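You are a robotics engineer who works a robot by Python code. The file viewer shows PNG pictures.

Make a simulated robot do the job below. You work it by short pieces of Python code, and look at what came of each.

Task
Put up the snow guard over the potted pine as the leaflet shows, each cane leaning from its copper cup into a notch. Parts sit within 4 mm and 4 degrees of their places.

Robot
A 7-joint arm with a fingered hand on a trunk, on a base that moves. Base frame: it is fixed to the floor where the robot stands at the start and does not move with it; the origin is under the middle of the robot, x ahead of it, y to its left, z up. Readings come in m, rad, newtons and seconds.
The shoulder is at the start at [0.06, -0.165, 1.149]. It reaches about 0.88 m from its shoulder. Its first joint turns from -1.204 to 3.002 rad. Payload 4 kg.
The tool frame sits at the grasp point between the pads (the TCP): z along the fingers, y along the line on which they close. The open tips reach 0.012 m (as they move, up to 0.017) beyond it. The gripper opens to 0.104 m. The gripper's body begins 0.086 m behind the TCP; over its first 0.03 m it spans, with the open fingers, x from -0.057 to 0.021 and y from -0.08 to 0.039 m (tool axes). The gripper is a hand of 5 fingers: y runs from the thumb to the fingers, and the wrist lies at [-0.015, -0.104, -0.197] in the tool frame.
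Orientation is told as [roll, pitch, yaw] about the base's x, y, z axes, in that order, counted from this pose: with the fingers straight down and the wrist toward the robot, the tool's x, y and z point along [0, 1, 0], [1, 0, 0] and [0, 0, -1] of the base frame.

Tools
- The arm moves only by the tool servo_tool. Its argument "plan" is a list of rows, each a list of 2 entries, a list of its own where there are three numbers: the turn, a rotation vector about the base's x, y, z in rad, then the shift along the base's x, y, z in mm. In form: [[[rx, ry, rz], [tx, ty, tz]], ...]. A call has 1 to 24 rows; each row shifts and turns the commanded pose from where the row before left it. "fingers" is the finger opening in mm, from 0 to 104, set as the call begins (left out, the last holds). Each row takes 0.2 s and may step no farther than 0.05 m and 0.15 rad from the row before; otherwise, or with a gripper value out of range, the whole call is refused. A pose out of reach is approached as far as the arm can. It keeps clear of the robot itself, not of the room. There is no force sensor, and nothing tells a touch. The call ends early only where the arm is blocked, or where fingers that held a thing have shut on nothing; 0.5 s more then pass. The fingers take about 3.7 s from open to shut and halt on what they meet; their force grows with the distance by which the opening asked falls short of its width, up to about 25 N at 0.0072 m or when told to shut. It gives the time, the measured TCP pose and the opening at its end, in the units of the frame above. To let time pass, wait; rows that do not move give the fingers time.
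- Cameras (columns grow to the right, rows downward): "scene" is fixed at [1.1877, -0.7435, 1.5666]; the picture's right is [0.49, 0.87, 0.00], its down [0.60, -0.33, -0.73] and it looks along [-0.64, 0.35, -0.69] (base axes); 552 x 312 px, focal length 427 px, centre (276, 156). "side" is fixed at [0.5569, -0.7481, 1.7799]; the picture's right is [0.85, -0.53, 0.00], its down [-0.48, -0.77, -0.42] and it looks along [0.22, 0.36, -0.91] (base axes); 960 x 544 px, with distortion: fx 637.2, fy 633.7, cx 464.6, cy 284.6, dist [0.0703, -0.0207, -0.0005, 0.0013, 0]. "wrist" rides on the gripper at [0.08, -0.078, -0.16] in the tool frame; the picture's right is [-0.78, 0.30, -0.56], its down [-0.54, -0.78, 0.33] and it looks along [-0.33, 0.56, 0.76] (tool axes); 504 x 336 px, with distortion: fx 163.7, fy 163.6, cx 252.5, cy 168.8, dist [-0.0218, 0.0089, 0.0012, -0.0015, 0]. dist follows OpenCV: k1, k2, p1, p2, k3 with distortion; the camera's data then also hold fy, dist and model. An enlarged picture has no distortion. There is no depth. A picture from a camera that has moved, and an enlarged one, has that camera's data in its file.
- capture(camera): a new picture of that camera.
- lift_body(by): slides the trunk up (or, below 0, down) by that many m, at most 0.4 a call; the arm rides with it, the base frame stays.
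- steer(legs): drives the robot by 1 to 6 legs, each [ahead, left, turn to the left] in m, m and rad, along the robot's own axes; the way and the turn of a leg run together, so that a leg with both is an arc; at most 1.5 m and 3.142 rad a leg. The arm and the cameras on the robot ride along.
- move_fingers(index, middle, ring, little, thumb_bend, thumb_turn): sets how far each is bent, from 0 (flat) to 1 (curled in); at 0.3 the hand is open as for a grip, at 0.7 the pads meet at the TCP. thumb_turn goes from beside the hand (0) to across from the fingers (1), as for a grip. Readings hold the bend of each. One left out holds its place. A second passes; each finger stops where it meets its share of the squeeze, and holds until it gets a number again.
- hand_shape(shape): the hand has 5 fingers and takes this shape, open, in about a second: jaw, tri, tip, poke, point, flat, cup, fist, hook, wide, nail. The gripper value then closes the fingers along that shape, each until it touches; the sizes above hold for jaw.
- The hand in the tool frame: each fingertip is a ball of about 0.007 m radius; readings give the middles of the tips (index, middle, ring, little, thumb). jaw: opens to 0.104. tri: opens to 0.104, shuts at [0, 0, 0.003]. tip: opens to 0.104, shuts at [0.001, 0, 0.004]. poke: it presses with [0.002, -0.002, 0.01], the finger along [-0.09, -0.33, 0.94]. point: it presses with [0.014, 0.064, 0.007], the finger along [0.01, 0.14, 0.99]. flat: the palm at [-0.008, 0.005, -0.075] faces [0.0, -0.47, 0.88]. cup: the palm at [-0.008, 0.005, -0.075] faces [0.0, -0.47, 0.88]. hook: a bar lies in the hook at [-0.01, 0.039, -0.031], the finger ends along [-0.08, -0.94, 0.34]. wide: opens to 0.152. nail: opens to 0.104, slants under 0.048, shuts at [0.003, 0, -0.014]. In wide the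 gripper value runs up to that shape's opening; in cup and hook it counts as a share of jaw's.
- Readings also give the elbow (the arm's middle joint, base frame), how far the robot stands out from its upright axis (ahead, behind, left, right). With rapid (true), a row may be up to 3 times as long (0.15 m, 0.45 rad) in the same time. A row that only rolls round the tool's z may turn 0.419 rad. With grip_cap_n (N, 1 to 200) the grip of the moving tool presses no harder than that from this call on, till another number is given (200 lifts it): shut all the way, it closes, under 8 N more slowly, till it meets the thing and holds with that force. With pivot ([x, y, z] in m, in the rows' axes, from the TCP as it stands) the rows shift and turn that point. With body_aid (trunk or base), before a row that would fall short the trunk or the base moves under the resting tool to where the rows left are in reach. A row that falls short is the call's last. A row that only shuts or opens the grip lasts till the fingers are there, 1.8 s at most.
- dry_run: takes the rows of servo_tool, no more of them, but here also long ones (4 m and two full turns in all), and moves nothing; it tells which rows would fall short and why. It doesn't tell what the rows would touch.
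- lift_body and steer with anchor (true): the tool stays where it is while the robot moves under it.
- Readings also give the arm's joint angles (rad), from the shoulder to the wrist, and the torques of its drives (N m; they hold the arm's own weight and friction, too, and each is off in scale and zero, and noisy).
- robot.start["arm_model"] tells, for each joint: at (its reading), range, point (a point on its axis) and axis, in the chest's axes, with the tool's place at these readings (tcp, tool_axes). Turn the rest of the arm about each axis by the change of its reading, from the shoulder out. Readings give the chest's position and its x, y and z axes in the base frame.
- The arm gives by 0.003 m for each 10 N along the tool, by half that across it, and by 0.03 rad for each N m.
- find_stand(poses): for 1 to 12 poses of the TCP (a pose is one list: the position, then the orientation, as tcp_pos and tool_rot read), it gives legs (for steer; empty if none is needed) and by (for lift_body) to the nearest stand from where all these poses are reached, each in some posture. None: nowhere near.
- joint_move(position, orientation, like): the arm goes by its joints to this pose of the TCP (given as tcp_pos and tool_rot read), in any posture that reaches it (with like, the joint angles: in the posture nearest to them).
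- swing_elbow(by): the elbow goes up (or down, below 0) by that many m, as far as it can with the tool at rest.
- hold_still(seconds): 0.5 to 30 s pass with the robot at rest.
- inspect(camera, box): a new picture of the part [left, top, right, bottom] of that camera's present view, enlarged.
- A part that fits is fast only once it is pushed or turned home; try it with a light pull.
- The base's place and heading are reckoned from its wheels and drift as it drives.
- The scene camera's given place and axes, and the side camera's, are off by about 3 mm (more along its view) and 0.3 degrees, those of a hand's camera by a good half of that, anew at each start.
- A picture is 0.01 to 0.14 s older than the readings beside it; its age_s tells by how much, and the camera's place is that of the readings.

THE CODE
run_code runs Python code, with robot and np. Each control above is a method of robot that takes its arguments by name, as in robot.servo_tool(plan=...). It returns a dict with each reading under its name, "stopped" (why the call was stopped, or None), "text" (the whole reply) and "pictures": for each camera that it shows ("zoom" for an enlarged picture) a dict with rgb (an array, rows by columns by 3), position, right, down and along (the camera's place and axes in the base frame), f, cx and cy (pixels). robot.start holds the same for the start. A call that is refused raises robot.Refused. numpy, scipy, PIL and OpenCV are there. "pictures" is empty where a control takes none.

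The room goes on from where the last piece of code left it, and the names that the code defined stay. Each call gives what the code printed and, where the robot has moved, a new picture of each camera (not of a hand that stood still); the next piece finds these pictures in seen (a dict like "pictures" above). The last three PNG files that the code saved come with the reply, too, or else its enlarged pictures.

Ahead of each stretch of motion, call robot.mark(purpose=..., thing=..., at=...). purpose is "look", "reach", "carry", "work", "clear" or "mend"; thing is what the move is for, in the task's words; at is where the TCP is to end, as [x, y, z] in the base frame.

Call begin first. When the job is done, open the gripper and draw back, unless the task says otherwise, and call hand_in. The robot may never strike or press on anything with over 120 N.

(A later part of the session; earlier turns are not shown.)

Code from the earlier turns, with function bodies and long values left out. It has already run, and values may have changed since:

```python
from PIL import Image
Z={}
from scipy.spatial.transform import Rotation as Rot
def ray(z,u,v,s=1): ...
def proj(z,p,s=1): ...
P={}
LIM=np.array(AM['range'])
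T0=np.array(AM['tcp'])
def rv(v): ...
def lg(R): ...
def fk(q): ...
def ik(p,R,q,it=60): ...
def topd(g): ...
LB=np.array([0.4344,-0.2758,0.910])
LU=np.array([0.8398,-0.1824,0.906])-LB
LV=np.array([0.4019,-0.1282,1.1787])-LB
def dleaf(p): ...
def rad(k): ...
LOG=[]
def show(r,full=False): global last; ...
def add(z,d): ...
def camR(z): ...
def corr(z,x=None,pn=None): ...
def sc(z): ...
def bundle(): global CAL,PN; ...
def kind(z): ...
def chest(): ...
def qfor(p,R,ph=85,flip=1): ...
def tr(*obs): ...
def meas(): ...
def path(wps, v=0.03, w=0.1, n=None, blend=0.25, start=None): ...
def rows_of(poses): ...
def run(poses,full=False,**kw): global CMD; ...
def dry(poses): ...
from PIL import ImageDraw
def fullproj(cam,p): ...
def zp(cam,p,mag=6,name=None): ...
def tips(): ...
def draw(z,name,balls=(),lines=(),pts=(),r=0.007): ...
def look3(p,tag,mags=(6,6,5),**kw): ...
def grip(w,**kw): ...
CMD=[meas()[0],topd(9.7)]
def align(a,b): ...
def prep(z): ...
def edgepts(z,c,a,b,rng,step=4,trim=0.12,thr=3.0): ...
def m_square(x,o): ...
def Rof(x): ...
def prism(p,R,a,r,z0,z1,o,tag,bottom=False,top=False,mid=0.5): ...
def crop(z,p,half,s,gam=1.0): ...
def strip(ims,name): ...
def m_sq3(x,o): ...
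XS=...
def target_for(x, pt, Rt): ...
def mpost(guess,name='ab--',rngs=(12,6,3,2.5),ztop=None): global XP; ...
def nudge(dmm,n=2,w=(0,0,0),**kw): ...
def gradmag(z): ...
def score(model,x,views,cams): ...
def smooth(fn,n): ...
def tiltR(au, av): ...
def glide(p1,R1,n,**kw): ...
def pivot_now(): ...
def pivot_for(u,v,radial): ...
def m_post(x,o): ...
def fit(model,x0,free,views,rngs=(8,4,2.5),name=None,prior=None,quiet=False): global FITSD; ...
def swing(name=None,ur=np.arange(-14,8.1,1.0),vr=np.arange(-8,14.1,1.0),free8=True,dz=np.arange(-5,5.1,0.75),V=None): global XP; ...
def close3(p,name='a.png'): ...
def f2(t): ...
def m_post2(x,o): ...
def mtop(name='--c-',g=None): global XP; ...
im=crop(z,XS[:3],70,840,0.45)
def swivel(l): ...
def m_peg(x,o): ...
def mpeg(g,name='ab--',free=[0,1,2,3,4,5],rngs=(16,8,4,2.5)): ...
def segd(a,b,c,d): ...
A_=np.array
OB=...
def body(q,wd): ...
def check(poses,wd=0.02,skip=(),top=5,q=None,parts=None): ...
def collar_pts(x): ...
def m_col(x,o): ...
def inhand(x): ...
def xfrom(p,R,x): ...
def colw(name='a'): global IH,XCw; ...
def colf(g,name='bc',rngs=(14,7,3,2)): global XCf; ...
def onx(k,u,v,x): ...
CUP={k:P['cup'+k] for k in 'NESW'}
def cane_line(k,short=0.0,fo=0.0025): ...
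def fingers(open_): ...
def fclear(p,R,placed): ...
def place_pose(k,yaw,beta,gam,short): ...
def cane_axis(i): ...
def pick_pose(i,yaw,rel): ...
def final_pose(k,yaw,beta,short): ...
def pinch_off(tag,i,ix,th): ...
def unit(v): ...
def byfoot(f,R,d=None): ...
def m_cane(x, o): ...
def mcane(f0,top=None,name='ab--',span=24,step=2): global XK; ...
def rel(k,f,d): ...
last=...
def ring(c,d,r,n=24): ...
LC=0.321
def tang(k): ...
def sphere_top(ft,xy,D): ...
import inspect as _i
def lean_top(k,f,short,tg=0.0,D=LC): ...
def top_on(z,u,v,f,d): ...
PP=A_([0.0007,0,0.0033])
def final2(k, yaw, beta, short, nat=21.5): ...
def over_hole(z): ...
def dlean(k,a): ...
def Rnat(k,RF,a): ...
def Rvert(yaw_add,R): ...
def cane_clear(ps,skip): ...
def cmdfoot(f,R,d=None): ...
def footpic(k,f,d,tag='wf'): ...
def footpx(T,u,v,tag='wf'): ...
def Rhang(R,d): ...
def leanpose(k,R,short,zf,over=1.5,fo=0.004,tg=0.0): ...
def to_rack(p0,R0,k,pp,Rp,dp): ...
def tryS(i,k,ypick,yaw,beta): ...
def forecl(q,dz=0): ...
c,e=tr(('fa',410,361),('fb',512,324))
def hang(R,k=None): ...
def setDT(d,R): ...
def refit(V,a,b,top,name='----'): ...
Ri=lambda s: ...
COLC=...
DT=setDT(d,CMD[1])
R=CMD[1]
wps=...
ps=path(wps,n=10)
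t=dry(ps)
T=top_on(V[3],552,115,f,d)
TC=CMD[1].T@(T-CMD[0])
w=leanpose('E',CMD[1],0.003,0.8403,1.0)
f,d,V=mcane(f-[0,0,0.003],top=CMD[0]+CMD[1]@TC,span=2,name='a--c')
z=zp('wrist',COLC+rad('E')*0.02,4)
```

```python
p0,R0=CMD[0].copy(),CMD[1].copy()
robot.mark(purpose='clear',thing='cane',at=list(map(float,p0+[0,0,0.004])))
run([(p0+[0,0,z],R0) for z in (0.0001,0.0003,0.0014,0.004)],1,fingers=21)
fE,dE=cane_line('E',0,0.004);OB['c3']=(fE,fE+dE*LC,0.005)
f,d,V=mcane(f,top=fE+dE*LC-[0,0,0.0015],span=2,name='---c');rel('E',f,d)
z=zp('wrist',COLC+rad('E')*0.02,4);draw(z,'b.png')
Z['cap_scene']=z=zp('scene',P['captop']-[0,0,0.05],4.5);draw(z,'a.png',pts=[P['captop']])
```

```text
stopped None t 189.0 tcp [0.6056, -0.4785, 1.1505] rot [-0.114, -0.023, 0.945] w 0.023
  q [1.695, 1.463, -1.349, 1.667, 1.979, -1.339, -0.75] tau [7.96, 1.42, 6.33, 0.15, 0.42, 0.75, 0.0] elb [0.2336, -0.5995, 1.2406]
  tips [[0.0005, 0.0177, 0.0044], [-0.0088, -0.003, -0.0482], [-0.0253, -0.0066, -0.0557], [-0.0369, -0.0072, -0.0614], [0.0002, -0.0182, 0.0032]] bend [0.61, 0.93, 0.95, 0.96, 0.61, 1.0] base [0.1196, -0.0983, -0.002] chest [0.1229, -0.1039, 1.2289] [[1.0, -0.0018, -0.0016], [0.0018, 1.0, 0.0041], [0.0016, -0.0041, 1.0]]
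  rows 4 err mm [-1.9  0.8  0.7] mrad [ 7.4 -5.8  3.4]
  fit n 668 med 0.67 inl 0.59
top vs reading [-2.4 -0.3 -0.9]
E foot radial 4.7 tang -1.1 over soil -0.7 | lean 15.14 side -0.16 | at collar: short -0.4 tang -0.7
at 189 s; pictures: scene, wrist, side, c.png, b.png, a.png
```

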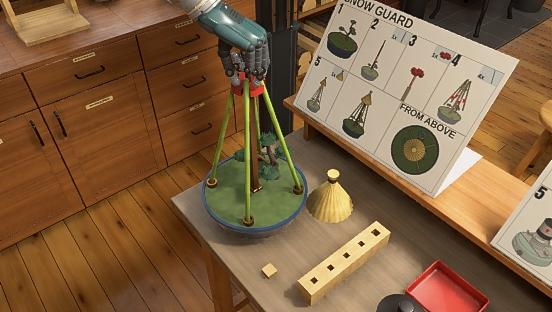

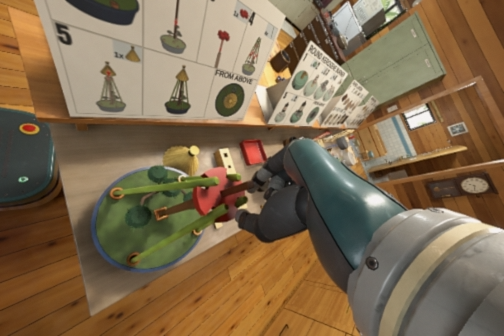

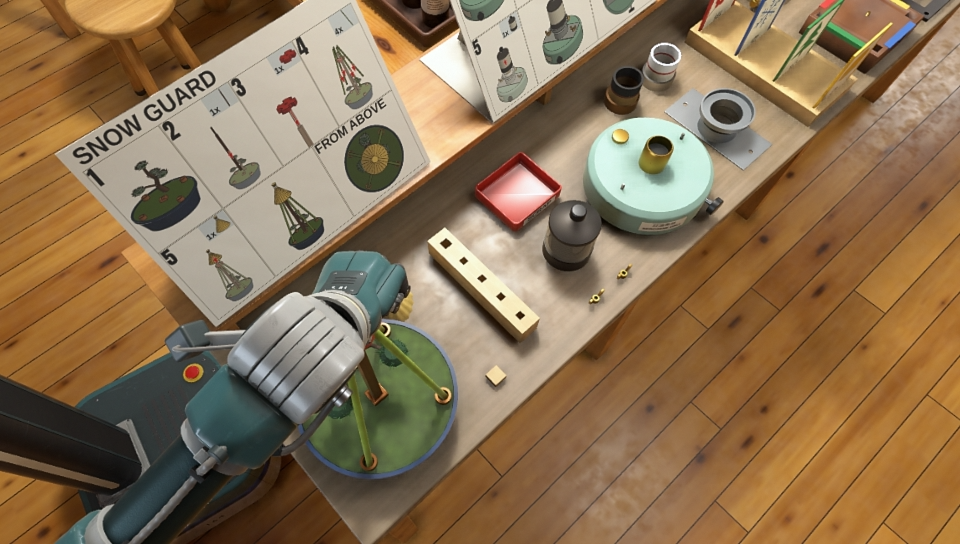

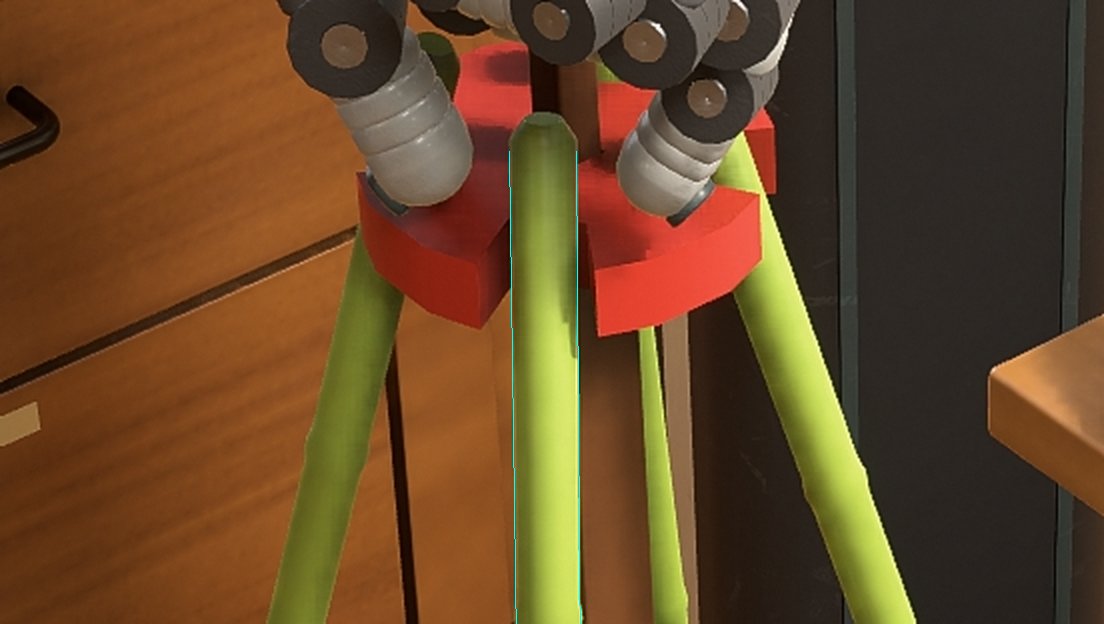

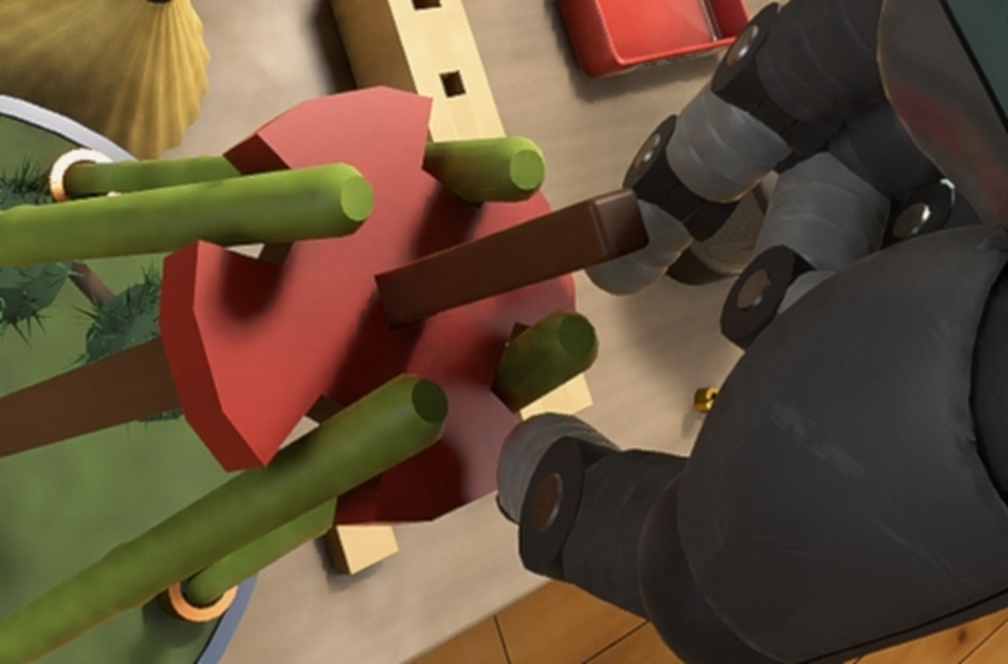

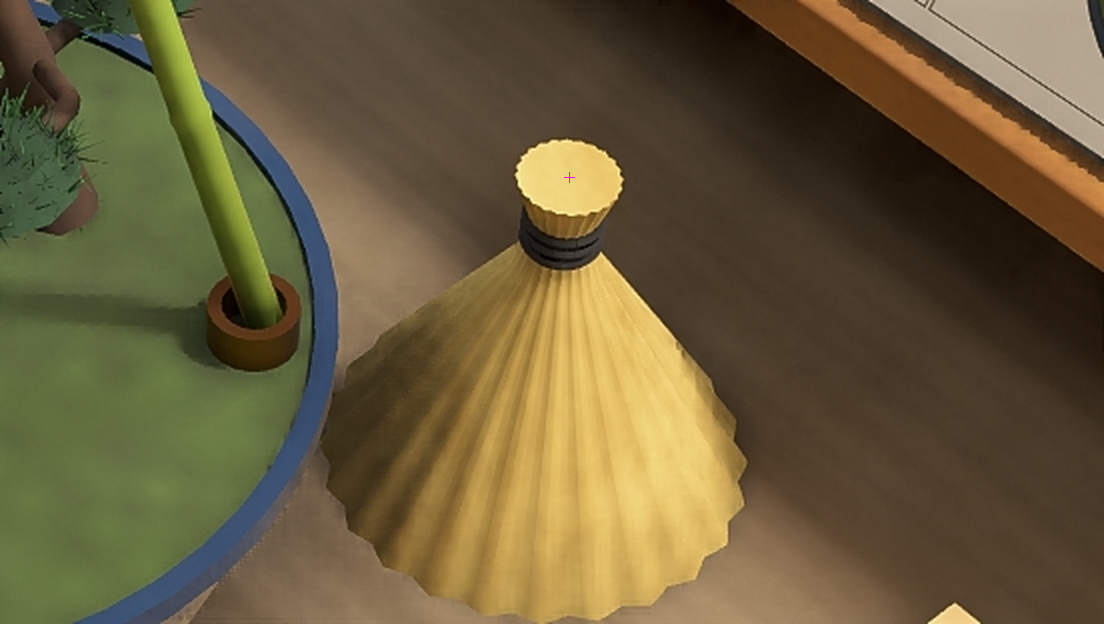

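```python
print(type(LOG),len(LOG),type(LOG[-1]));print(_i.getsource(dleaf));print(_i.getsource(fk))
Q=[]
for r in LOG:
    q=A_(r['joint angles']) if isinstance(r,dict) and 'joint angles' in r else None
    if q is not None and q[5]<0 and (not Q or np.linalg.norm(q-Q[-1])>0.1): Q.append(q);print(q,r['tcp_pos'],r['elbow'])
```

```text
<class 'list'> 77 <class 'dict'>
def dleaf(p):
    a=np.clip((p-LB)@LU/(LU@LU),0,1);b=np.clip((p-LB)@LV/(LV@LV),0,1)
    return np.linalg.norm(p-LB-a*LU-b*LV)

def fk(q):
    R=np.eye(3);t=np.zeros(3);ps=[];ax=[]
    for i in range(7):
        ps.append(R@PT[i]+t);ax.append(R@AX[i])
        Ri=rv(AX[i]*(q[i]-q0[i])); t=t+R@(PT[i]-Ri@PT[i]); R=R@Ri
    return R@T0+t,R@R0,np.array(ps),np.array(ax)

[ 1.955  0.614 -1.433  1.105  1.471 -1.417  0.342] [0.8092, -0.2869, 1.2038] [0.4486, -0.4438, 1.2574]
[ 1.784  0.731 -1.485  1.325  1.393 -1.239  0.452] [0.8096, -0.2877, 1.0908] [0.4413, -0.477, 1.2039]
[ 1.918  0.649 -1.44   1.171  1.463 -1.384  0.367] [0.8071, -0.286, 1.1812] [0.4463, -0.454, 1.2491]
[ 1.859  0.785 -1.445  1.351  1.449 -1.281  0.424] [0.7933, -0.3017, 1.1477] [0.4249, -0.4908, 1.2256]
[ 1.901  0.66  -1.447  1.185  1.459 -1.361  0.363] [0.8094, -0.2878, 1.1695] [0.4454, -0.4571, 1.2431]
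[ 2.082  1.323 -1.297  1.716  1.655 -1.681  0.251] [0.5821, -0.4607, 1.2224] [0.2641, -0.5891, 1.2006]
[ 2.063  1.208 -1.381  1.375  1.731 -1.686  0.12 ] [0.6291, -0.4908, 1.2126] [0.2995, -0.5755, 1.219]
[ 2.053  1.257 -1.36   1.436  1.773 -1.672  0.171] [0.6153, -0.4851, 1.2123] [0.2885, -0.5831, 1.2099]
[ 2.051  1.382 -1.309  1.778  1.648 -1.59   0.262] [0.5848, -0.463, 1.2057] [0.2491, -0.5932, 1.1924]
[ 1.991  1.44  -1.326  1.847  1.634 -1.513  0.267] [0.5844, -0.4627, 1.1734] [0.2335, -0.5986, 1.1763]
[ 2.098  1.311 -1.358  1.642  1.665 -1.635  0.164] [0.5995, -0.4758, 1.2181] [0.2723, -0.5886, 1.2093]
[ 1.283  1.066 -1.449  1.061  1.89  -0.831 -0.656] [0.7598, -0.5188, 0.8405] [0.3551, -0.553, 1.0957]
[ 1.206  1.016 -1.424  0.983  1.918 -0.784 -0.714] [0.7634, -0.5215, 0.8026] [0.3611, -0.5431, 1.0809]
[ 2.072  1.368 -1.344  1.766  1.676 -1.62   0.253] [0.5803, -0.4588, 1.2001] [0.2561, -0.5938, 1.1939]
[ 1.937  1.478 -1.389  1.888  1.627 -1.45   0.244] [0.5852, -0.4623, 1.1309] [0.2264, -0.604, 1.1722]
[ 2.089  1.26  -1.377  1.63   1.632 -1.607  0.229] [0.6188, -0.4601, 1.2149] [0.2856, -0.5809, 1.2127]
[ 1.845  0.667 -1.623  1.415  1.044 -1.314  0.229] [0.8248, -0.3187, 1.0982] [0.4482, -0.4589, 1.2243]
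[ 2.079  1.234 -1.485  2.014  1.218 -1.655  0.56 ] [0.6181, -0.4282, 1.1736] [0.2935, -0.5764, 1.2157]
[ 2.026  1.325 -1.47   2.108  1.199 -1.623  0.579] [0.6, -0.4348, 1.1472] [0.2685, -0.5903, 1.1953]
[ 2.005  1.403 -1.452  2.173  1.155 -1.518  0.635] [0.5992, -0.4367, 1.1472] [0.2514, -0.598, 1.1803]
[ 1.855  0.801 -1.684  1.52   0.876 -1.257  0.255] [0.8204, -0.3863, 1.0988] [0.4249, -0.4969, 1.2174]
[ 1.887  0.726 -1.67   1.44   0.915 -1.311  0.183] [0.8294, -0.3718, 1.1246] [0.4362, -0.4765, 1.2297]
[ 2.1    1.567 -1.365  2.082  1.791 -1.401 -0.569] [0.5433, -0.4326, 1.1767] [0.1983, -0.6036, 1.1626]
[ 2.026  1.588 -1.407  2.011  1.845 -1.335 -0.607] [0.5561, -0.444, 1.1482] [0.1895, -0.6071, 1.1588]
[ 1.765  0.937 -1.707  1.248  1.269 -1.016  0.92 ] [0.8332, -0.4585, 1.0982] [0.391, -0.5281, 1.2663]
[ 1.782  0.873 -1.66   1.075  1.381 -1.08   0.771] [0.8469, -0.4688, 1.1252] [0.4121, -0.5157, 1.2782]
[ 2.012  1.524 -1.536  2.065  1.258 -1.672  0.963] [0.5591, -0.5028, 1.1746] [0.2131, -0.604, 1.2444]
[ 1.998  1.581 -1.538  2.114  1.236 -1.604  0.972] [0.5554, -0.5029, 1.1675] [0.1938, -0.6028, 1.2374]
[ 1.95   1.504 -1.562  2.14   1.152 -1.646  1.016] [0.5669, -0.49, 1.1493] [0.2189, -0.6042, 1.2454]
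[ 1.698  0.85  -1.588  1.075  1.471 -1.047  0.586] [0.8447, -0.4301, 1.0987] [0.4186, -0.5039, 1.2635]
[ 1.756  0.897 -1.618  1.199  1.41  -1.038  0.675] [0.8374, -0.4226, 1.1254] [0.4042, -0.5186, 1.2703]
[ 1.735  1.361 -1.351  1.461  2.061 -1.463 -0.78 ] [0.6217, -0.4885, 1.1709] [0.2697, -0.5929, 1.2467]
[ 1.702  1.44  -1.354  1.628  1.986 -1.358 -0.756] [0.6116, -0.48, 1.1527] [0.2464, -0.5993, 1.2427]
at 189 s; pictures: none, as the robot has not moved
```

```python
print(R0 is R0, T0)
am=robot.start['arm_model'];print({k:(v if k!='joints' else '...') for k,v in am.items()} if isinstance(am,dict) else am)
tb,Rb=chest();p_,R_,_,_=fk(A_(last['joint angles']));print(Rb@p_+tb,meas()[0],lg(Rb@R_@meas()[1].T))
```

```text
True [ 0.4007 -0.3234  0.0542]
{'at': [0.31137, 1.90468, 0.31329, 2.01079, -1.30114, 1.40551, -2.61904], 'range': [[-1.15192, 2.96706], [-0.40143, 2.56563], [-2.56563, 2.56563], [0.03491, 2.51327], [-2.86234, 2.86234], [-2.00713, 2.00713], [-3.00197, 3.00197]], 'point': [[0.0589, -0.0907, 0.0003], [0.0589, -0.1607, 0.0006], [0.0486, -0.257, 0.0327], [0.041, -0.4795, 0.1192], [0.1261, -0.445, 0.1687], [0.2961, -0.3372, 0.2515], [0.3292, -0.3375, 0.2076]], 'axis': [[0.0, -1.0, 0.0037], [-0.9516, -0.0011, -0.3072], [-0.1007, -0.9436, 0.3154], [-0.5694, 0.3146, 0.7595], [0.7811, 0.4952, 0.3804], [-0.3988, 0.8644, -0.3063], [0.6025, -0.0048, -0.7981]], 'slides': [False, False, False, False, False, False, False], 'tcp': [0.4007, -0.3234, 0.0542], 'tool_axes': [[-0.0005, 1.0, -0.0064], [1.0, 0.0005, 0.0009], [0.0009, -0.0064, -1.0]]}
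[ 0.6049 -0.474   1.1523] [ 0.6056 -0.4785  1.1505] [-0.1034 -0.0679  0.9378]
at 189 s; pictures: none, as the robot has not moved
```

```python
_RT=Rot.from_matrix(A_(am['tool_axes']).T).as_matrix();_Q0=A_(am['at']);_PT=A_(am['point']);_AX=A_(am['axis']);_AX/=np.linalg.norm(_AX,axis=1)[:,None];_T0=A_(am['tcp'])
def fk(q):
    R=np.eye(3);t=np.zeros(3);ps=[];ax=[]
    for i in range(7):
        ps.append(R@_PT[i]+t);ax.append(R@_AX[i])
        Ri=rv(_AX[i]*(q[i]-_Q0[i])); t=t+R@(_PT[i]-Ri@_PT[i]); R=R@Ri
    return R@_T0+t,R@_RT,np.array(ps),np.array(ax)
p_,R_,_,_=fk(A_(last['joint angles']));print(Rb@p_+tb,meas()[0],lg(Rb@R_@meas()[1].T))
def nullv(q):
    pp,RR,ps,ax=fk(q);J=np.vstack([np.cross(ax,pp-ps).T,0.3*ax.T]);n=np.linalg.svd(J)[2][-1];return n*np.sign(n[0])
Q=np.array(Q);N=np.array([nullv(q) for q in Q])
qr,res,_,_=np.linalg.lstsq(N,(N*Q).sum(1),rcond=None);print(qr,((N*(Q-qr)).sum(1)).round(2))
mid=LIM.mean(1);hw=(LIM[:,1]-LIM[:,0])/2
print(((N*(Q-mid)/hw**2).sum(1)/((N*N/hw**2).sum(1))).round(2))
# local min-norm prediction from previous logged posture
for a,b in zip(Q[:-1],Q[1:]):
    pa,Ra,_,_=fk(a);pb,Rb_,psb,_=fk(b);q=a.copy()
    for s in np.linspace(0,1,12)[1:]: q,ok=ik(pa+(pb-pa)*s,rv(s*lg(Rb_@Ra.T))@Ra,q)
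    print(((fk(q)[2][3]-psb[3])*1000).round(0),end='')
```

```text
[ 0.6049 -0.474   1.1523] [ 0.6056 -0.4785  1.1505] [-0.005  -0.0008 -0.0008]
[    0.9607     2.6107    -3.6727 -9590.0196     0.8384    -1.9442    -1.4737] [-0.02 -0.01 -0.02  0.   -0.02 -0.    0.01  0.01  0.   -0.02  0.03  0.03  0.08  0.02 -0.04  0.03 -0.02  0.05  0.02  0.02  0.03 -0.01  0.06  0.01
  0.02 -0.03  0.01  0.   -0.02 -0.03  0.   -0.06 -0.13]
[1.3  1.24 1.27 1.25 1.28 1.51 1.54 1.55 1.56 1.58 1.57 1.61 1.65 1.58 1.6  1.53 1.3  1.49 1.54 1.61 1.44 1.41 1.78 1.75 1.65 1.68 1.76 1.8  1.71
 1.59 1.58 1.51 1.46]
[ 0.  0. -0.][-0. -0.  0.][ 1.  0. -1.][-0. -0.  1.][-1. -0.  1.][ 2.  0. -3.][-0. -0.  0.][-1. -0.  1.][-0. -0.  0.][ 3.  0. -3.][ 3. -0. 13.][ 0. -0.  1.][ 6.  1. -7.][-0. -0.  1.][ 2.  0. -3.][-1.  0.  4.][ 1.  0. -1.][-1. -0.  2.][-0. -0.  0.][ 1. -0. -4.][-0.  0.  1.][-0. -0.  0.][ 0. -0. -0.][ 1. -0. -7.][-0.  0.  1.][-1.  0.  1.][ 0.  0. -0.][-0. -0.  0.][ 0. -0. -2.][ 0. -0. -2.][-1. -0.  3.][-0. -0.  0.]
at 189 s; pictures: none, as the robot has not moved
```

```python
C=P['captop']
def rl(c,r,n=40): 
    a=np.linspace(0,2*np.pi,n+1);p=[A_(c)+r*A_([np.cos(t),np.sin(t),0]) for t in a];return list(zip(p[:-1],p[1:]))
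z=zp('scene',C-[0,0,0.015],10);Z['k_scene']=z
draw(z,'a.png',lines=rl(C,0.013)+rl(C-[0,0,0.012],0.0102)+rl(C-[0,0,0.022],0.0102))
draw(Z['cap_scene'],'b.png',lines=rl(np.r_[C[:2],0.785],0.056))
tb,Rb=chest();res=[]
pc,Rc=CMD[0].copy(),CMD[1].copy()
def clear(q,wd,skip):
    best=[]
    for bn,(a,b,r) in body(q,wd).items():
        for on,(c,d_,r2) in OB.items():
            if on not in skip: best.append((round(float(segd(a,b,c,d_)-r-r2),3),bn,on))
        best.append((round(float(min(dleaf(a+(b-a)*s-[0,0,0.007]) for s in np.linspace(0,1,6))-r),3),bn,'leaf'))
    return sorted(best)
G=np.r_[C[:2],0.870]
for yaw in (-20,-10,0,10,20,30):
  for beta in (-10,0,10):
    for gam in (-8,0,8):
        R=topd(yaw)@rv([0,np.radians(-beta),0])@rv([np.radians(gam),0,0]);p=G-R@PP
        q=A_(last['joint angles'])
        for a,b in path([(pc+[0.04,0.02,0.07],Rc),(A_([0.70,-0.33,1.2]),R),(p,R)],v=0.06,w=0.25): q,ok=ik(Rb.T@(a-tb),Rb.T@b,q)
        res.append((clear(q,0.04,('cap','cap2'))[:3],yaw,beta,gam,q.round(2),ok))
for r in sorted(res,key=lambda r:-r[0][0][0])[:14]: print(r)
```

```text
([(0.019, 'fore', 'c2'), (0.022, 'palm', 'c1'), (0.026, 'knuck', 'c1')], -20, -10, 0, array([ 1.3 ,  1.05, -1.75,  1.93,  0.59, -1.  ,  1.67]), True)
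([(0.019, 'palm', 'c1'), (0.022, 'fore', 'c2'), (0.024, 'cam', 'leaf')], -10, -10, -8, array([ 1.22,  1.1 , -1.72,  1.98,  0.37, -0.88,  1.65]), True)
([(0.013, 'cam', 'leaf'), (0.023, 'knuck', 'c1'), (0.025, 'palm', 'c1')], -20, -10, -8, array([ 1.25,  1.05, -1.76,  2.  ,  0.34, -1.07,  1.83]), True)
([(0.013, 'fore', 'c2'), (0.013, 'fore', 'collar'), (0.021, 'cam', 'leaf')], -20, 0, 8, array([ 1.38,  0.93, -1.77,  1.83,  0.83, -1.17,  1.47]), True)
([(0.013, 'fore', 'c2'), (0.018, 'cam', 'leaf'), (0.022, 'fore', 'collar')], 0, 0, 0, array([ 1.31,  1.04, -1.73,  1.9 ,  0.67, -0.93,  1.22]), True)
([(0.009, 'cam', 'leaf'), (0.021, 'fore', 'c2'), (0.028, 'fore', 'collar')], -10, 0, 0, array([ 1.33,  1.  , -1.76,  1.91,  0.62, -1.06,  1.43]), True)
([(0.009, 'fore', 'c2'), (0.021, 'cam', 'leaf'), (0.029, 'wrist', 'c2')], 10, 0, -8, array([ 1.21,  1.12, -1.69,  1.94,  0.49, -0.73,  1.16]), True)
([(0.008, 'fore', 'c2'), (0.009, 'fore', 'collar'), (0.023, 'cam', 'leaf')], -10, 0, 8, array([ 1.37,  0.97, -1.75,  1.83,  0.85, -1.07,  1.28]), True)
([(0.008, 'cam', 'leaf'), (0.012, 'fore', 'c2'), (0.022, 'fore', 'collar')], 20, 10, 0, array([ 1.29,  1.05, -1.71,  1.9 ,  0.68, -0.85,  0.82]), True)
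([(0.007, 'fore', 'c2'), (0.022, 'fore', 'collar'), (0.022, 'palm', 'c1')], -10, -10, 0, array([ 1.29,  1.08, -1.73,  1.91,  0.65, -0.86,  1.45]), True)
([(0.007, 'fore', 'c2'), (0.009, 'cam', 'leaf'), (0.009, 'fore', 'collar')], 20, 10, 8, array([ 1.35,  0.98, -1.73,  1.83,  0.87, -0.96,  0.71]), True)
([(0.006, 'fore', 'c2'), (0.017, 'palm', 'c1'), (0.019, 'neck', 'treetop')], 0, -10, -8, array([ 1.2 ,  1.14, -1.69,  1.94,  0.46, -0.7 ,  1.42]), True)
([(0.006, 'cam', 'leaf'), (0.023, 'fore', 'c2'), (0.033, 'palm', 'c1')], 0, 0, -8, array([ 1.24,  1.08, -1.72,  1.97,  0.41, -0.9 ,  1.39]), True)
([(0.006, 'cam', 'leaf'), (0.016, 'fore', 'c2'), (0.037, 'fore', 'collar')], 20, 10, -8, array([ 1.21,  1.11, -1.68,  1.95,  0.46, -0.75,  0.95]), True)
at 189 s; pictures: a.png, b.png
```

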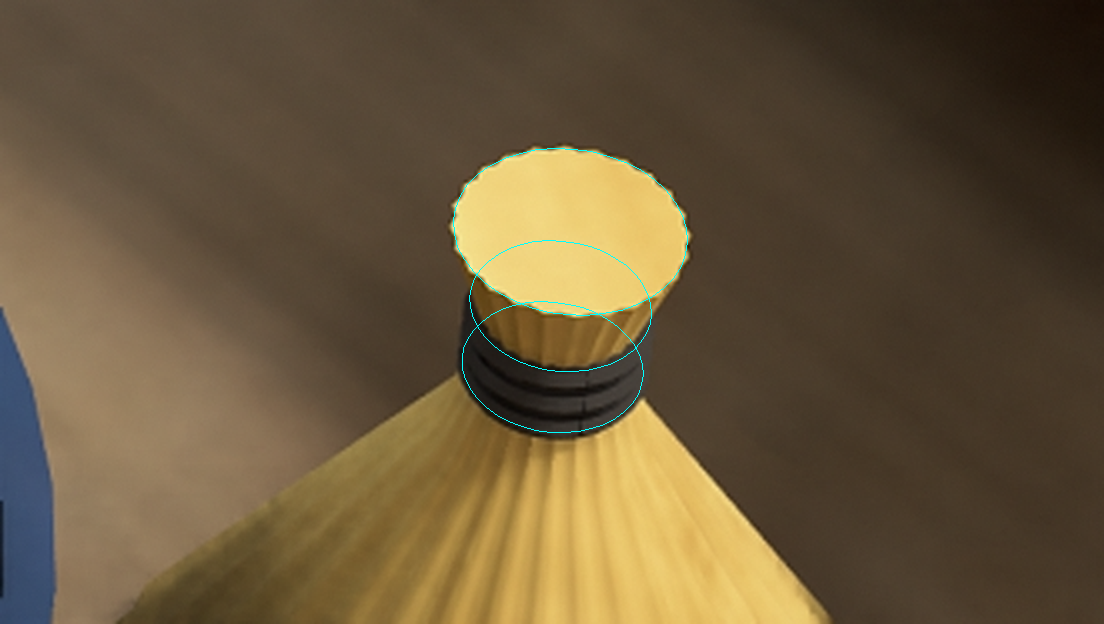

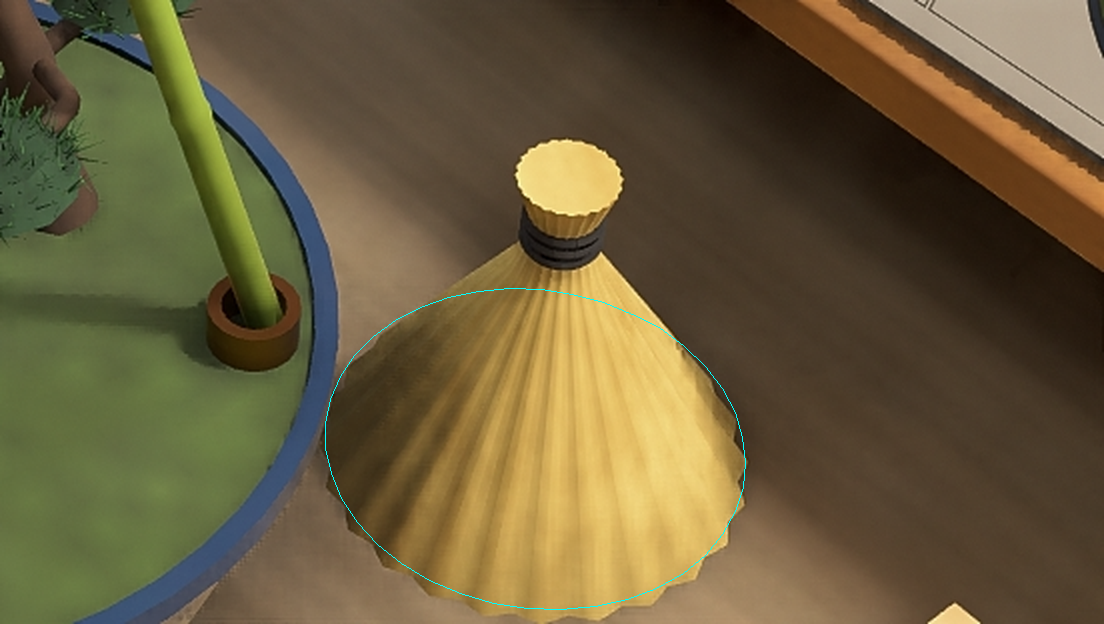

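```python
print({k:v for k,v in P.items() if not k.startswith('c') or k.startswith('cap')});print(LB,LU,LV,XS)
PC=np.mean([CUP[k] for k in 'NESW'],0);print(PC)
L=rl(np.r_[PC[:2],0.843],0.122,60)+[(LB,LB+LU),(LB,LB+LV),(LB+LU,LB+LU+LV)]+rl(np.r_[C[:2],0.780],0.056)
for cam,n,m in (('side','a',2.4),('scene','b',2.0)):
    Z['g_'+cam]=z=zp(cam,A_([0.68,-0.29,0.88]),m);draw(z,n+'.png',lines=L)
Z['g_wrist']=z=zp('wrist',A_([0.66,-0.29,0.88]),2.5);draw(z,'c.png',lines=L)
```

```text
{'sock': array([ 0.583 , -0.4614,  0.8489]), 'posttop': array([ 0.8083, -0.2874,  1.1524]), 'postsh': array([ 0.8081, -0.2871,  1.0887]), 'postbase': array([ 0.8067, -0.2853,  0.8133]), 'captop': array([ 0.6669, -0.3049,  0.8867]), 'treetop': array([ 0.5778, -0.4216,  0.9734]), 'tree2': array([ 0.5677, -0.3776,  0.9109]), 'tree3': array([ 0.629 , -0.447 ,  0.9303]), 'tree4': array([ 0.5305, -0.4629,  0.9085]), 'rackcorner': array([ 0.8634, -0.4865,  0.8176]), 'rackcornerb': array([ 0.8642, -0.4871,  0.7771]), 'so_N': array([ 0.589 , -0.4536,  0.8488]), 'so_E': array([ 0.5911, -0.4669,  0.8489]), 'so_S': array([ 0.5771, -0.4694,  0.8489]), 'so_W': array([ 0.5748, -0.4558,  0.8489]), 'h_N': array([ 0.7634, -0.5144,  0.8048]), 'h_E': array([ 0.767 , -0.5218,  0.8048]), 'h_S': array([ 0.7594, -0.5254,  0.8049]), 'h_W': array([ 0.7558, -0.5178,  0.8048]), 'k1': array([ 0.7633, -0.4878,  0.8045]), 'k2': array([ 0.7804, -0.4937,  0.8046]), 'k3': array([ 0.7936, -0.5217,  0.8044]), 'k4': array([ 0.7874, -0.5385,  0.8042]), 'k5': array([ 0.7591, -0.5518,  0.8042]), 'k6': array([ 0.7424, -0.546 ,  0.8046]), 'k7': array([ 0.729 , -0.5177,  0.8043]), 'k8': array([ 0.7351, -0.5008,  0.8046]), 'n1': array([ 0.7622, -0.4998,  0.8044]), 'n2': array([ 0.7734, -0.5039,  0.8048]), 'n3': array([ 0.7813, -0.5206,  0.8046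]), 'n4': array([ 0.7775, -0.5318,  0.8048]), 'n5': array([ 0.7606, -0.5398,  0.805 ]), 'n6': array([ 0.7493, -0.5357,  0.8046]), 'n7': array([ 0.7414, -0.519 ,  0.8045]), 'n8': array([ 0.7453, -0.5077,  0.8045]), 'ptop': array([ 0.8101, -0.2872,  1.158 ]), 'sh_E': array([ 0.818 , -0.2931,  1.0964]), 'sh_S': array([ 0.8051, -0.2953,  1.0963]), 'ph_E': array([ 0.8195, -0.2939,  0.8261]), 'ph_S': array([ 0.804 , -0.2965,  0.8261]), 'rackW': array([ 0.786 , -0.2664,  0.826 ]), 'ptop2': array([ 0.794 , -0.302 ,  1.1576])}
[ 0.4344 -0.2758  0.91  ] [ 0.4054  0.0934 -0.004 ] [-0.0325  0.1476  0.2687] [ 0.5829 -0.461   0.8486  0.1782  0.0143]
[ 0.5828 -0.461   0.8526]
at 189 s; pictures: a.png, b.png, c.png
```

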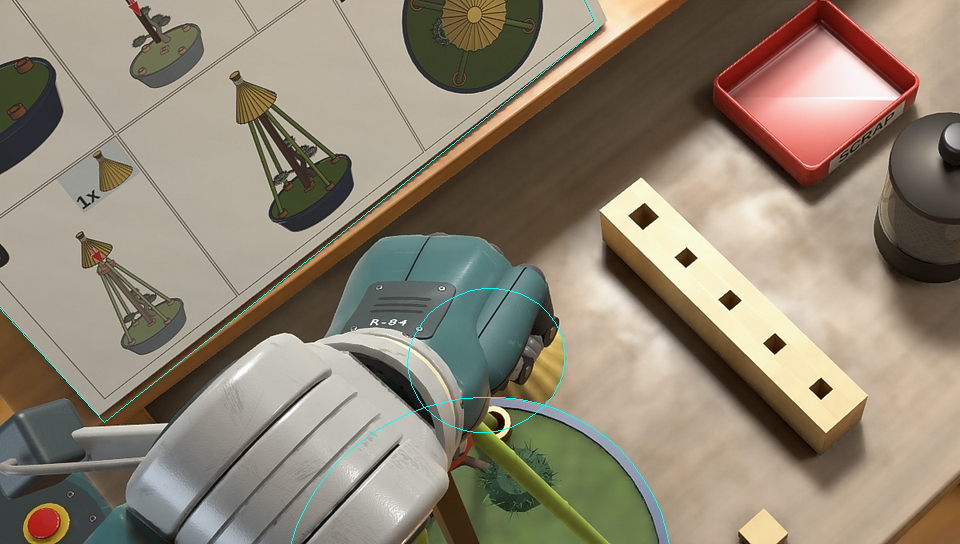

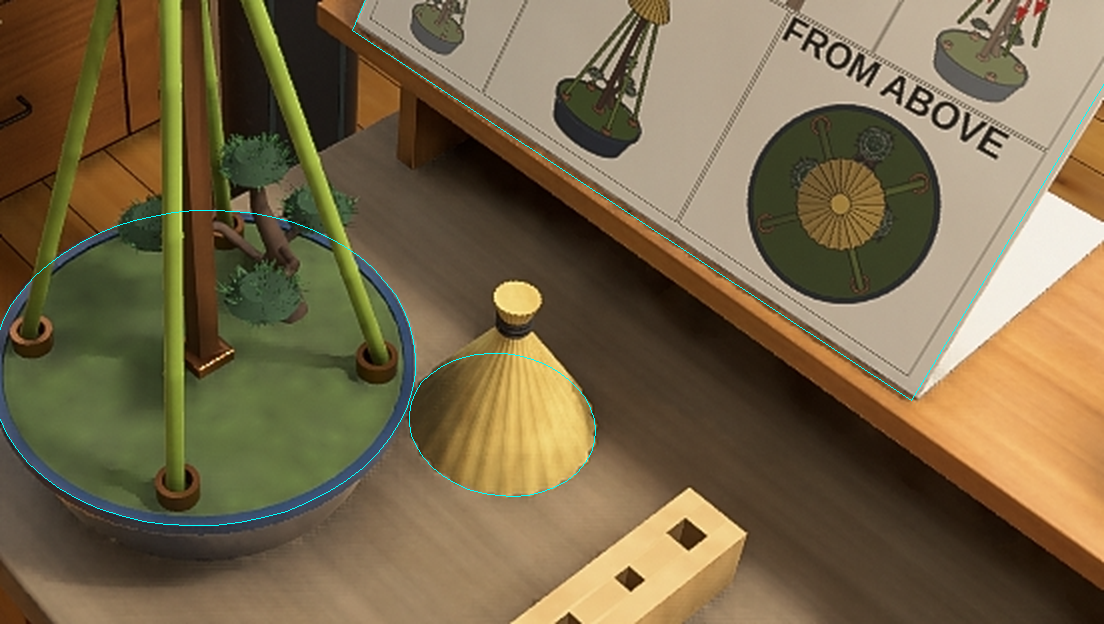

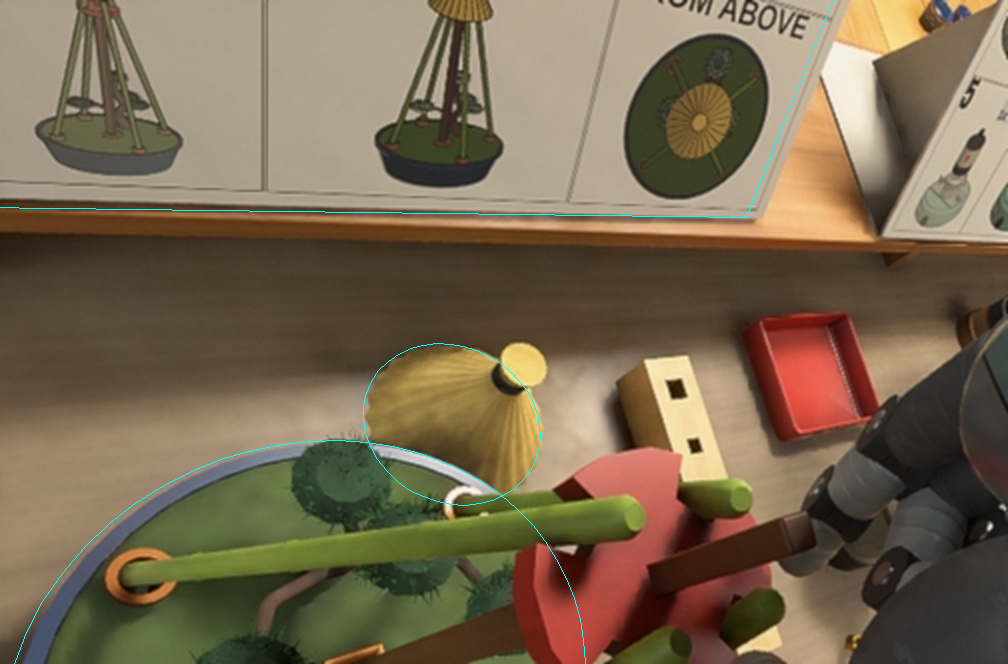

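```python
import cv2
o,r_=ray(corr(Z['k_scene']),584,402,2);oo=(o-C)[:2];rr=r_[:2];A=rr@rr;B=oo@rr;t=(-B-np.sqrt(B*B-A*(oo@oo-0.0105**2)))/A;s=o+r_*t-C
SEAM=np.degrees(np.arctan2(s[1],s[0]));print('seam az',SEAM,s)
eu=unit(LU);ev=unit(LV-eu*(LV@eu))
def rect(cam,cu,cv,w,h,ppm,mag,name):
    c0=LB+eu*cu+ev*cv;z=zp(cam,c0,mag);c=corr(z)
    src=np.float32([proj(c,c0+eu*a*w/2+ev*b*h/2) for a,b in((-1,1),(1,1),(1,-1),(-1,-1))]);W,H=int(w*ppm),int(h*ppm)
    M=cv2.getPerspectiveTransform(src,np.float32([[0,0],[W,0],[W,H],[0,H]]))
    Image.fromarray(cv2.warpPerspective(np.asarray(z['rgb']).astype(np.uint8),M,(W,H),flags=cv2.INTER_CUBIC)).save(name)
rect('side',0.179,0.07,0.09,0.125,8000,6,'a.png')
rect('side',0.056,0.07,0.09,0.125,8000,6,'b.png')
rect('side',0.33,0.06,0.11,0.11,8000,6,'c.png')
```

```text
seam az -17.5505784629601 [ 0.01   -0.0032 -0.0168]
at 189 s; pictures: a.png, b.png, c.png
```

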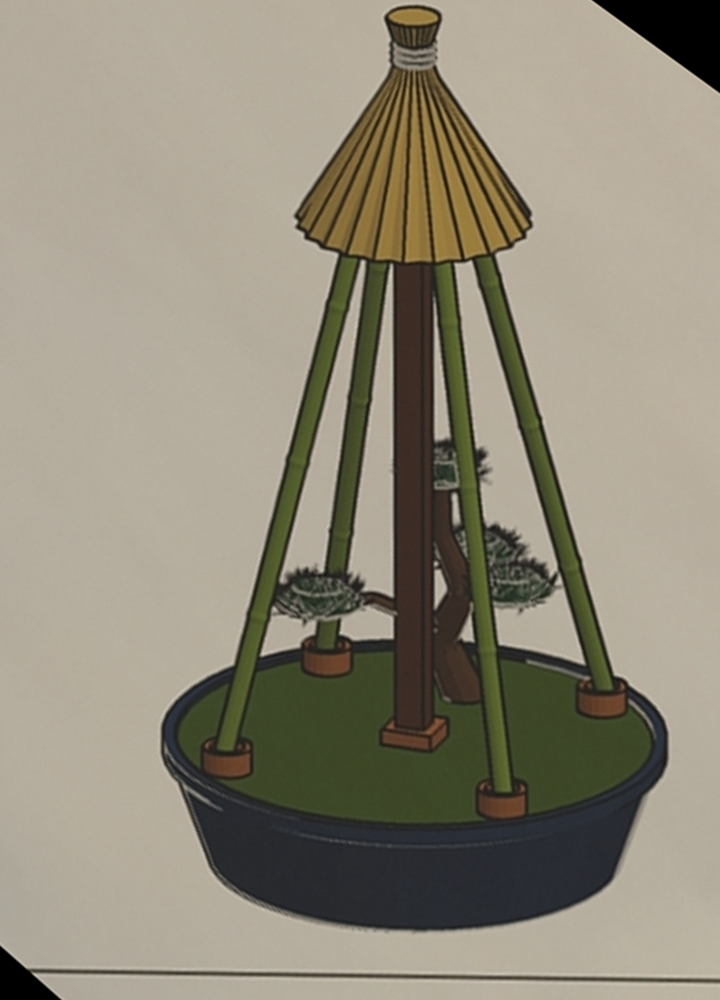

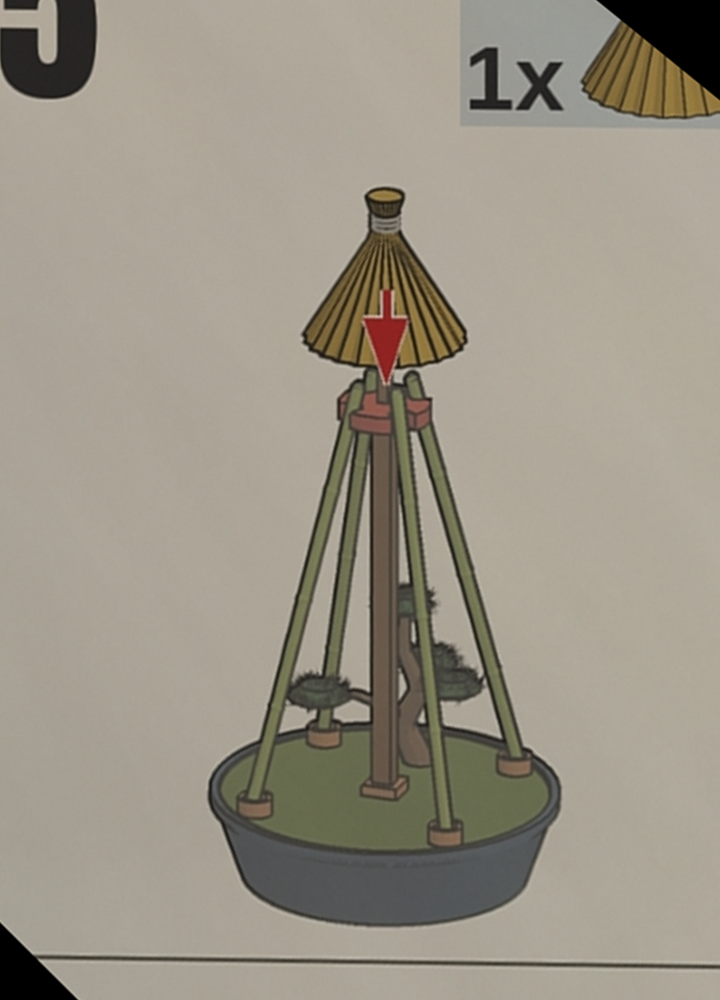

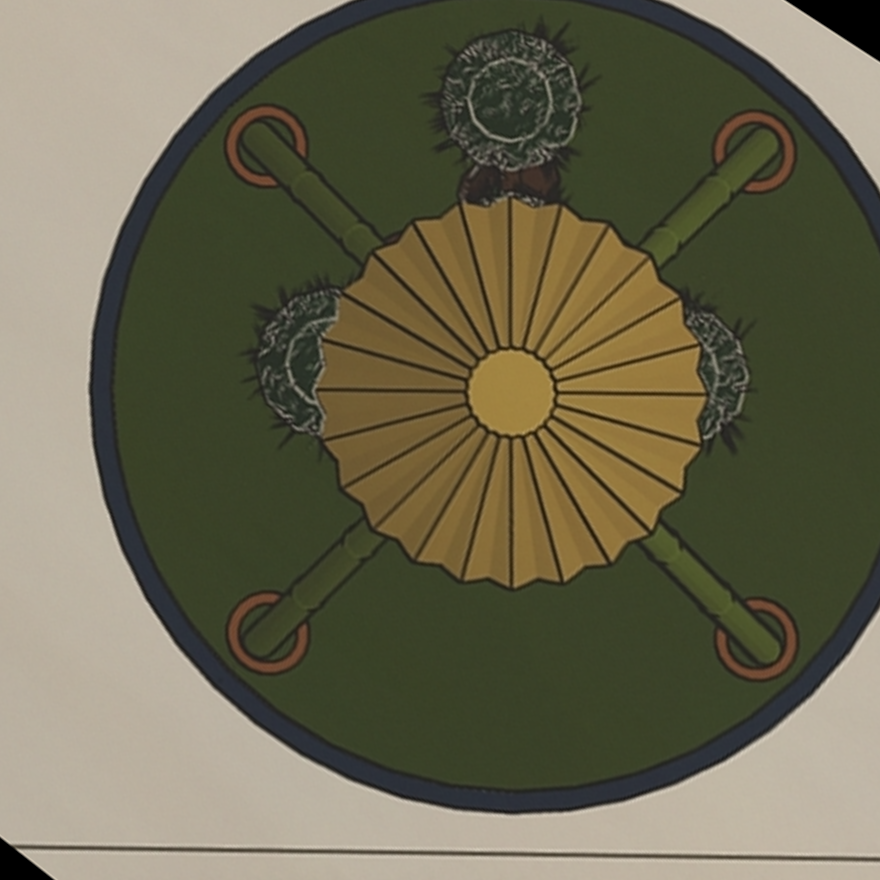

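```python
def body(q,wd):
    tb,Rb=chest();p,R,ps,ax=fk(q);p=Rb@p+tb;R=Rb@R;ps=ps@Rb.T+tb;T=lambda *v:p+R@A_(v);h=wd/2+0.007;a=Rb@ax[4];w=ps[4]+a*((ps[5]-ps[4])@a)
    return {'upper':(ps[1],ps[3],0.065),'fore1':(w-a*0.30,w-a*0.19,0.046),'fore2':(w-a*0.19,w-a*0.08,0.034),'fore3':(w-a*0.08,w,0.04),'wrist':(ps[5]-Rb@ax[5]*0.02,ps[5]+Rb@ax[5]*0.02,0.05),'neck':(ps[5],T(-0.015,-0.045,-0.118),0.04),
     'palm':(T(-0.035,-0.01,-0.09),T(0.0,-0.01,-0.09),0.025),'knuck':(T(-0.04,0.022,-0.055),T(0.005,0.022,-0.06),0.02),'cam':(T(0.085,-0.085,-0.17),T(0.03,-0.085,-0.17),0.023),
     'thumb':(T(0,-h,0.003),T(0,-0.03-h*0.5,-0.05),0.011),'thenar':(T(0,-0.03-h*0.4,-0.055),T(0,-0.04,-0.09),0.018),'index':(T(0.006,h,0.003),T(0.012,0.035+h*0.45,-0.025),0.009)}
def cap_wps(R):
    p=G-R@PP;Ri=lambda s:rv(s*lg(R@Rc.T))@Rc
    return [(pc+rad('E')*0.006+[0,0,0.04],Rc),(A_([0.65,-0.44,1.22]),Ri(0.3)),(A_([0.66,-0.305,1.17]),Ri(0.9)),(p+[-0.008,0.004,0.15],R),(p+[0,0,0.05],R),(p,R)]
for yaw,beta,gam in [(0,0,0),(-5,0,0),(-5,-3,0),(-10,-5,0),(0,0,-4),(5,0,-4),(-5,-5,-4)]:
    R=topd(yaw)@rv([0,np.radians(-beta),0])@rv([np.radians(gam),0,0]);print(yaw,beta,gam)
    ps=path(cap_wps(R),n=24,blend=0.4);q=check(ps[:6],wd=0.03,top=1);check(ps[6:],wd=0.04,skip=('cap','cap2'),q=q)
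# check the model against the present picture
B=body(A_(last['joint angles']),0.022);z=zp('side',A_([0.48,-0.53,1.28]),1.7)
s=sc(z);c=corr(z);im=Image.fromarray(np.asarray(z['rgb']).astype(np.uint8));dr=ImageDraw.Draw(im)
for a,b,r in B.values():
    for t in np.linspace(0,1,4):
        x=a+(b-a)*t;u,v=proj(c,x);rr=c['f']*r/((x-c['position'])@c['along']);dr.ellipse([u-rr,v-rr,u+rr,v+rr],outline=(0,255,255))
im.save('a.png')
```

```text
0 0 0
Traceback (most recent call last):
  File "code141", line 11, in <module>
    ps=path(cap_wps(R),n=24,blend=0.4);q=check(ps[:6],wd=0.03,top=1);check(ps[6:],wd=0.04,skip=('cap','cap2'),q=q)
                                         ~~~~~^^^^^^^^^^^^^^^^^^^^^^
  File "code64", line 28, in check
    print('rows',len(poses),'margin',mm,'q end',q.round(2),'elbow',body(q,wd)['fore'][0].round(3));print(sorted((v,k) for k,v in best.items())[:top]);return q
                                                                   ~~~~~~~~~~^^^^^^^^
KeyError: 'fore'
at 189 s; pictures: none, as the robot has not moved
```

```python
_body=body
def body(q,wd):
    B=_body(q,wd);B['fore']=B.pop('fore1');return B
for yaw,beta,gam in [(0,0,0),(-5,0,0),(-5,-3,0),(-10,-5,0),(0,0,-4),(5,0,-4),(-5,-5,-4)]:
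    R=topd(yaw)@rv([0,np.radians(-beta),0])@rv([np.radians(gam),0,0]);print(yaw,beta,gam)
    ps=path(cap_wps(R),n=24,blend=0.4);q=check(ps[:6],wd=0.03,top=1);check(ps[6:],wd=0.04,skip=('cap','cap2'),q=q)
B=body(A_(last['joint angles']),0.022);z=zp('side',A_([0.48,-0.53,1.28]),1.7)
s=sc(z);c=corr(z);im=Image.fromarray(np.asarray(z['rgb']).astype(np.uint8));dr=ImageDraw.Draw(im)
for a,b,r in B.values():
    for t in np.linspace(0,1,4):
        x=a+(b-a)*t;u,v=proj(c,x);rr=c['f']*r/((x-c['position'])@c['along']);dr.ellipse([u-rr,v-rr,u+rr,v+rr],outline=(0,255,255))
im.save('a.png')
```

```text
0 0 0
rows 6 margin (0.57, 6, 2) q end [ 1.82  1.28 -1.32  1.64  1.77 -1.38 -0.25] elbow [ 0.315 -0.597  1.272]
[((0.003, 0), ('index', 'collar'))]
rows 18 margin (0.46, 4, 10) q end [ 1.29  1.04 -1.71  1.9   0.67 -0.93  1.21] elbow [ 0.388 -0.546  1.163]
[((0.022, 17), ('cam', 'leaf')), ((0.025, 17), ('fore3', 'c2')), ((0.027, 17), ('fore2', 'c2')), ((0.031, 15), ('fore3', 'collar')), ((0.035, 15), ('fore2', 'collar'))]
-5 0 0
rows 6 margin (0.57, 6, 2) q end [ 1.82  1.29 -1.32  1.65  1.76 -1.38 -0.23] elbow [ 0.313 -0.598  1.272]
[((0.003, 0), ('index', 'collar'))]
rows 18 margin (0.46, 4, 9) q end [ 1.3   1.02 -1.72  1.91  0.64 -1.    1.32] elbow [ 0.393 -0.542  1.162]
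[((0.017, 17), ('cam', 'leaf')), ((0.031, 17), ('fore2', 'c2')), ((0.031, 17), ('fore3', 'c2')), ((0.037, 15), ('fore3', 'collar')), ((0.038, 15), ('fore2', 'collar'))]
-5 -3 0
rows 6 margin (0.57, 6, 2) q end [ 1.81  1.29 -1.32  1.64  1.78 -1.38 -0.24] elbow [ 0.312 -0.598  1.272]
[((0.003, 0), ('index', 'collar'))]
rows 18 margin (0.46, 4, 9) q end [ 1.29  1.05 -1.72  1.91  0.66 -0.94  1.32] elbow [ 0.386 -0.548  1.162]
[((0.024, 17), ('fore3', 'c2')), ((0.027, 17), ('cam', 'leaf')), ((0.028, 17), ('fore2', 'c2')), ((0.031, 15), ('fore3', 'collar')), ((0.033, 17), ('palm', 'c1'))]
-10 -5 0
rows 6 margin (0.58, 6, 2) q end [ 1.81  1.3  -1.32  1.64  1.78 -1.37 -0.22] elbow [ 0.31  -0.599  1.271]
[((0.004, 0), ('index', 'collar'))]
rows 18 margin (0.45, 4, 9) q end [ 1.29  1.04 -1.72  1.91  0.63 -0.97  1.43] elbow [ 0.386 -0.547  1.162]
[((0.026, 17), ('fore3', 'c2')), ((0.029, 17), ('cam', 'leaf')), ((0.03, 17), ('fore2', 'c2')), ((0.03, 17), ('palm', 'c1')), ((0.034, 15), ('fore3', 'collar'))]
0 0 -4
rows 6 margin (0.57, 6, 2) q end [ 1.81  1.3  -1.32  1.66  1.77 -1.35 -0.25] elbow [ 0.31  -0.599  1.271]
[((0.003, 0), ('index', 'collar'))]
rows 18 margin (0.42, 4, 9) q end [ 1.26  1.06 -1.71  1.94  0.54 -0.92  1.29] elbow [ 0.38  -0.55   1.158]
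[((0.016, 17), ('cam', 'leaf')), ((0.029, 17), ('fore3', 'c2')), ((0.033, 17), ('fore2', 'c2')), ((0.036, 17), ('palm', 'c1')), ((0.039, 14), ('fore3', 'collar'))]
5 0 -4
rows 6 margin (0.57, 6, 2) q end [ 1.81  1.29 -1.32  1.65  1.79 -1.36 -0.27] elbow [ 0.312 -0.598  1.271]
[((0.003, 0), ('index', 'collar'))]
rows 18 margin (0.43, 4, 8) q end [ 1.25  1.08 -1.7   1.93  0.58 -0.84  1.18] elbow [ 0.374 -0.554  1.158]
[((0.022, 17), ('cam', 'leaf')), ((0.022, 17), ('fore3', 'c2')), ((0.028, 17), ('fore2', 'c2')), ((0.033, 14), ('fore3', 'collar')), ((0.036, 17), ('palm', 'c1'))]
-5 -5 -4
rows 6 margin (0.58, 6, 2) q end [ 1.81  1.31 -1.32  1.65  1.79 -1.35 -0.24] elbow [ 0.307 -0.6    1.27 ]
[((0.003, 0), ('index', 'collar'))]
rows 18 margin (0.41, 4, 9) q end [ 1.25  1.08 -1.71  1.94  0.53 -0.89  1.41] elbow [ 0.375 -0.553  1.158]
[((0.026, 17), ('cam', 'leaf')), ((0.026, 17), ('fore3', 'c2')), ((0.028, 17), ('palm', 'c1')), ((0.032, 17), ('fore2', 'c2')), ((0.036, 17), ('neck', 'c1'))]
at 189 s; pictures: a.png
```

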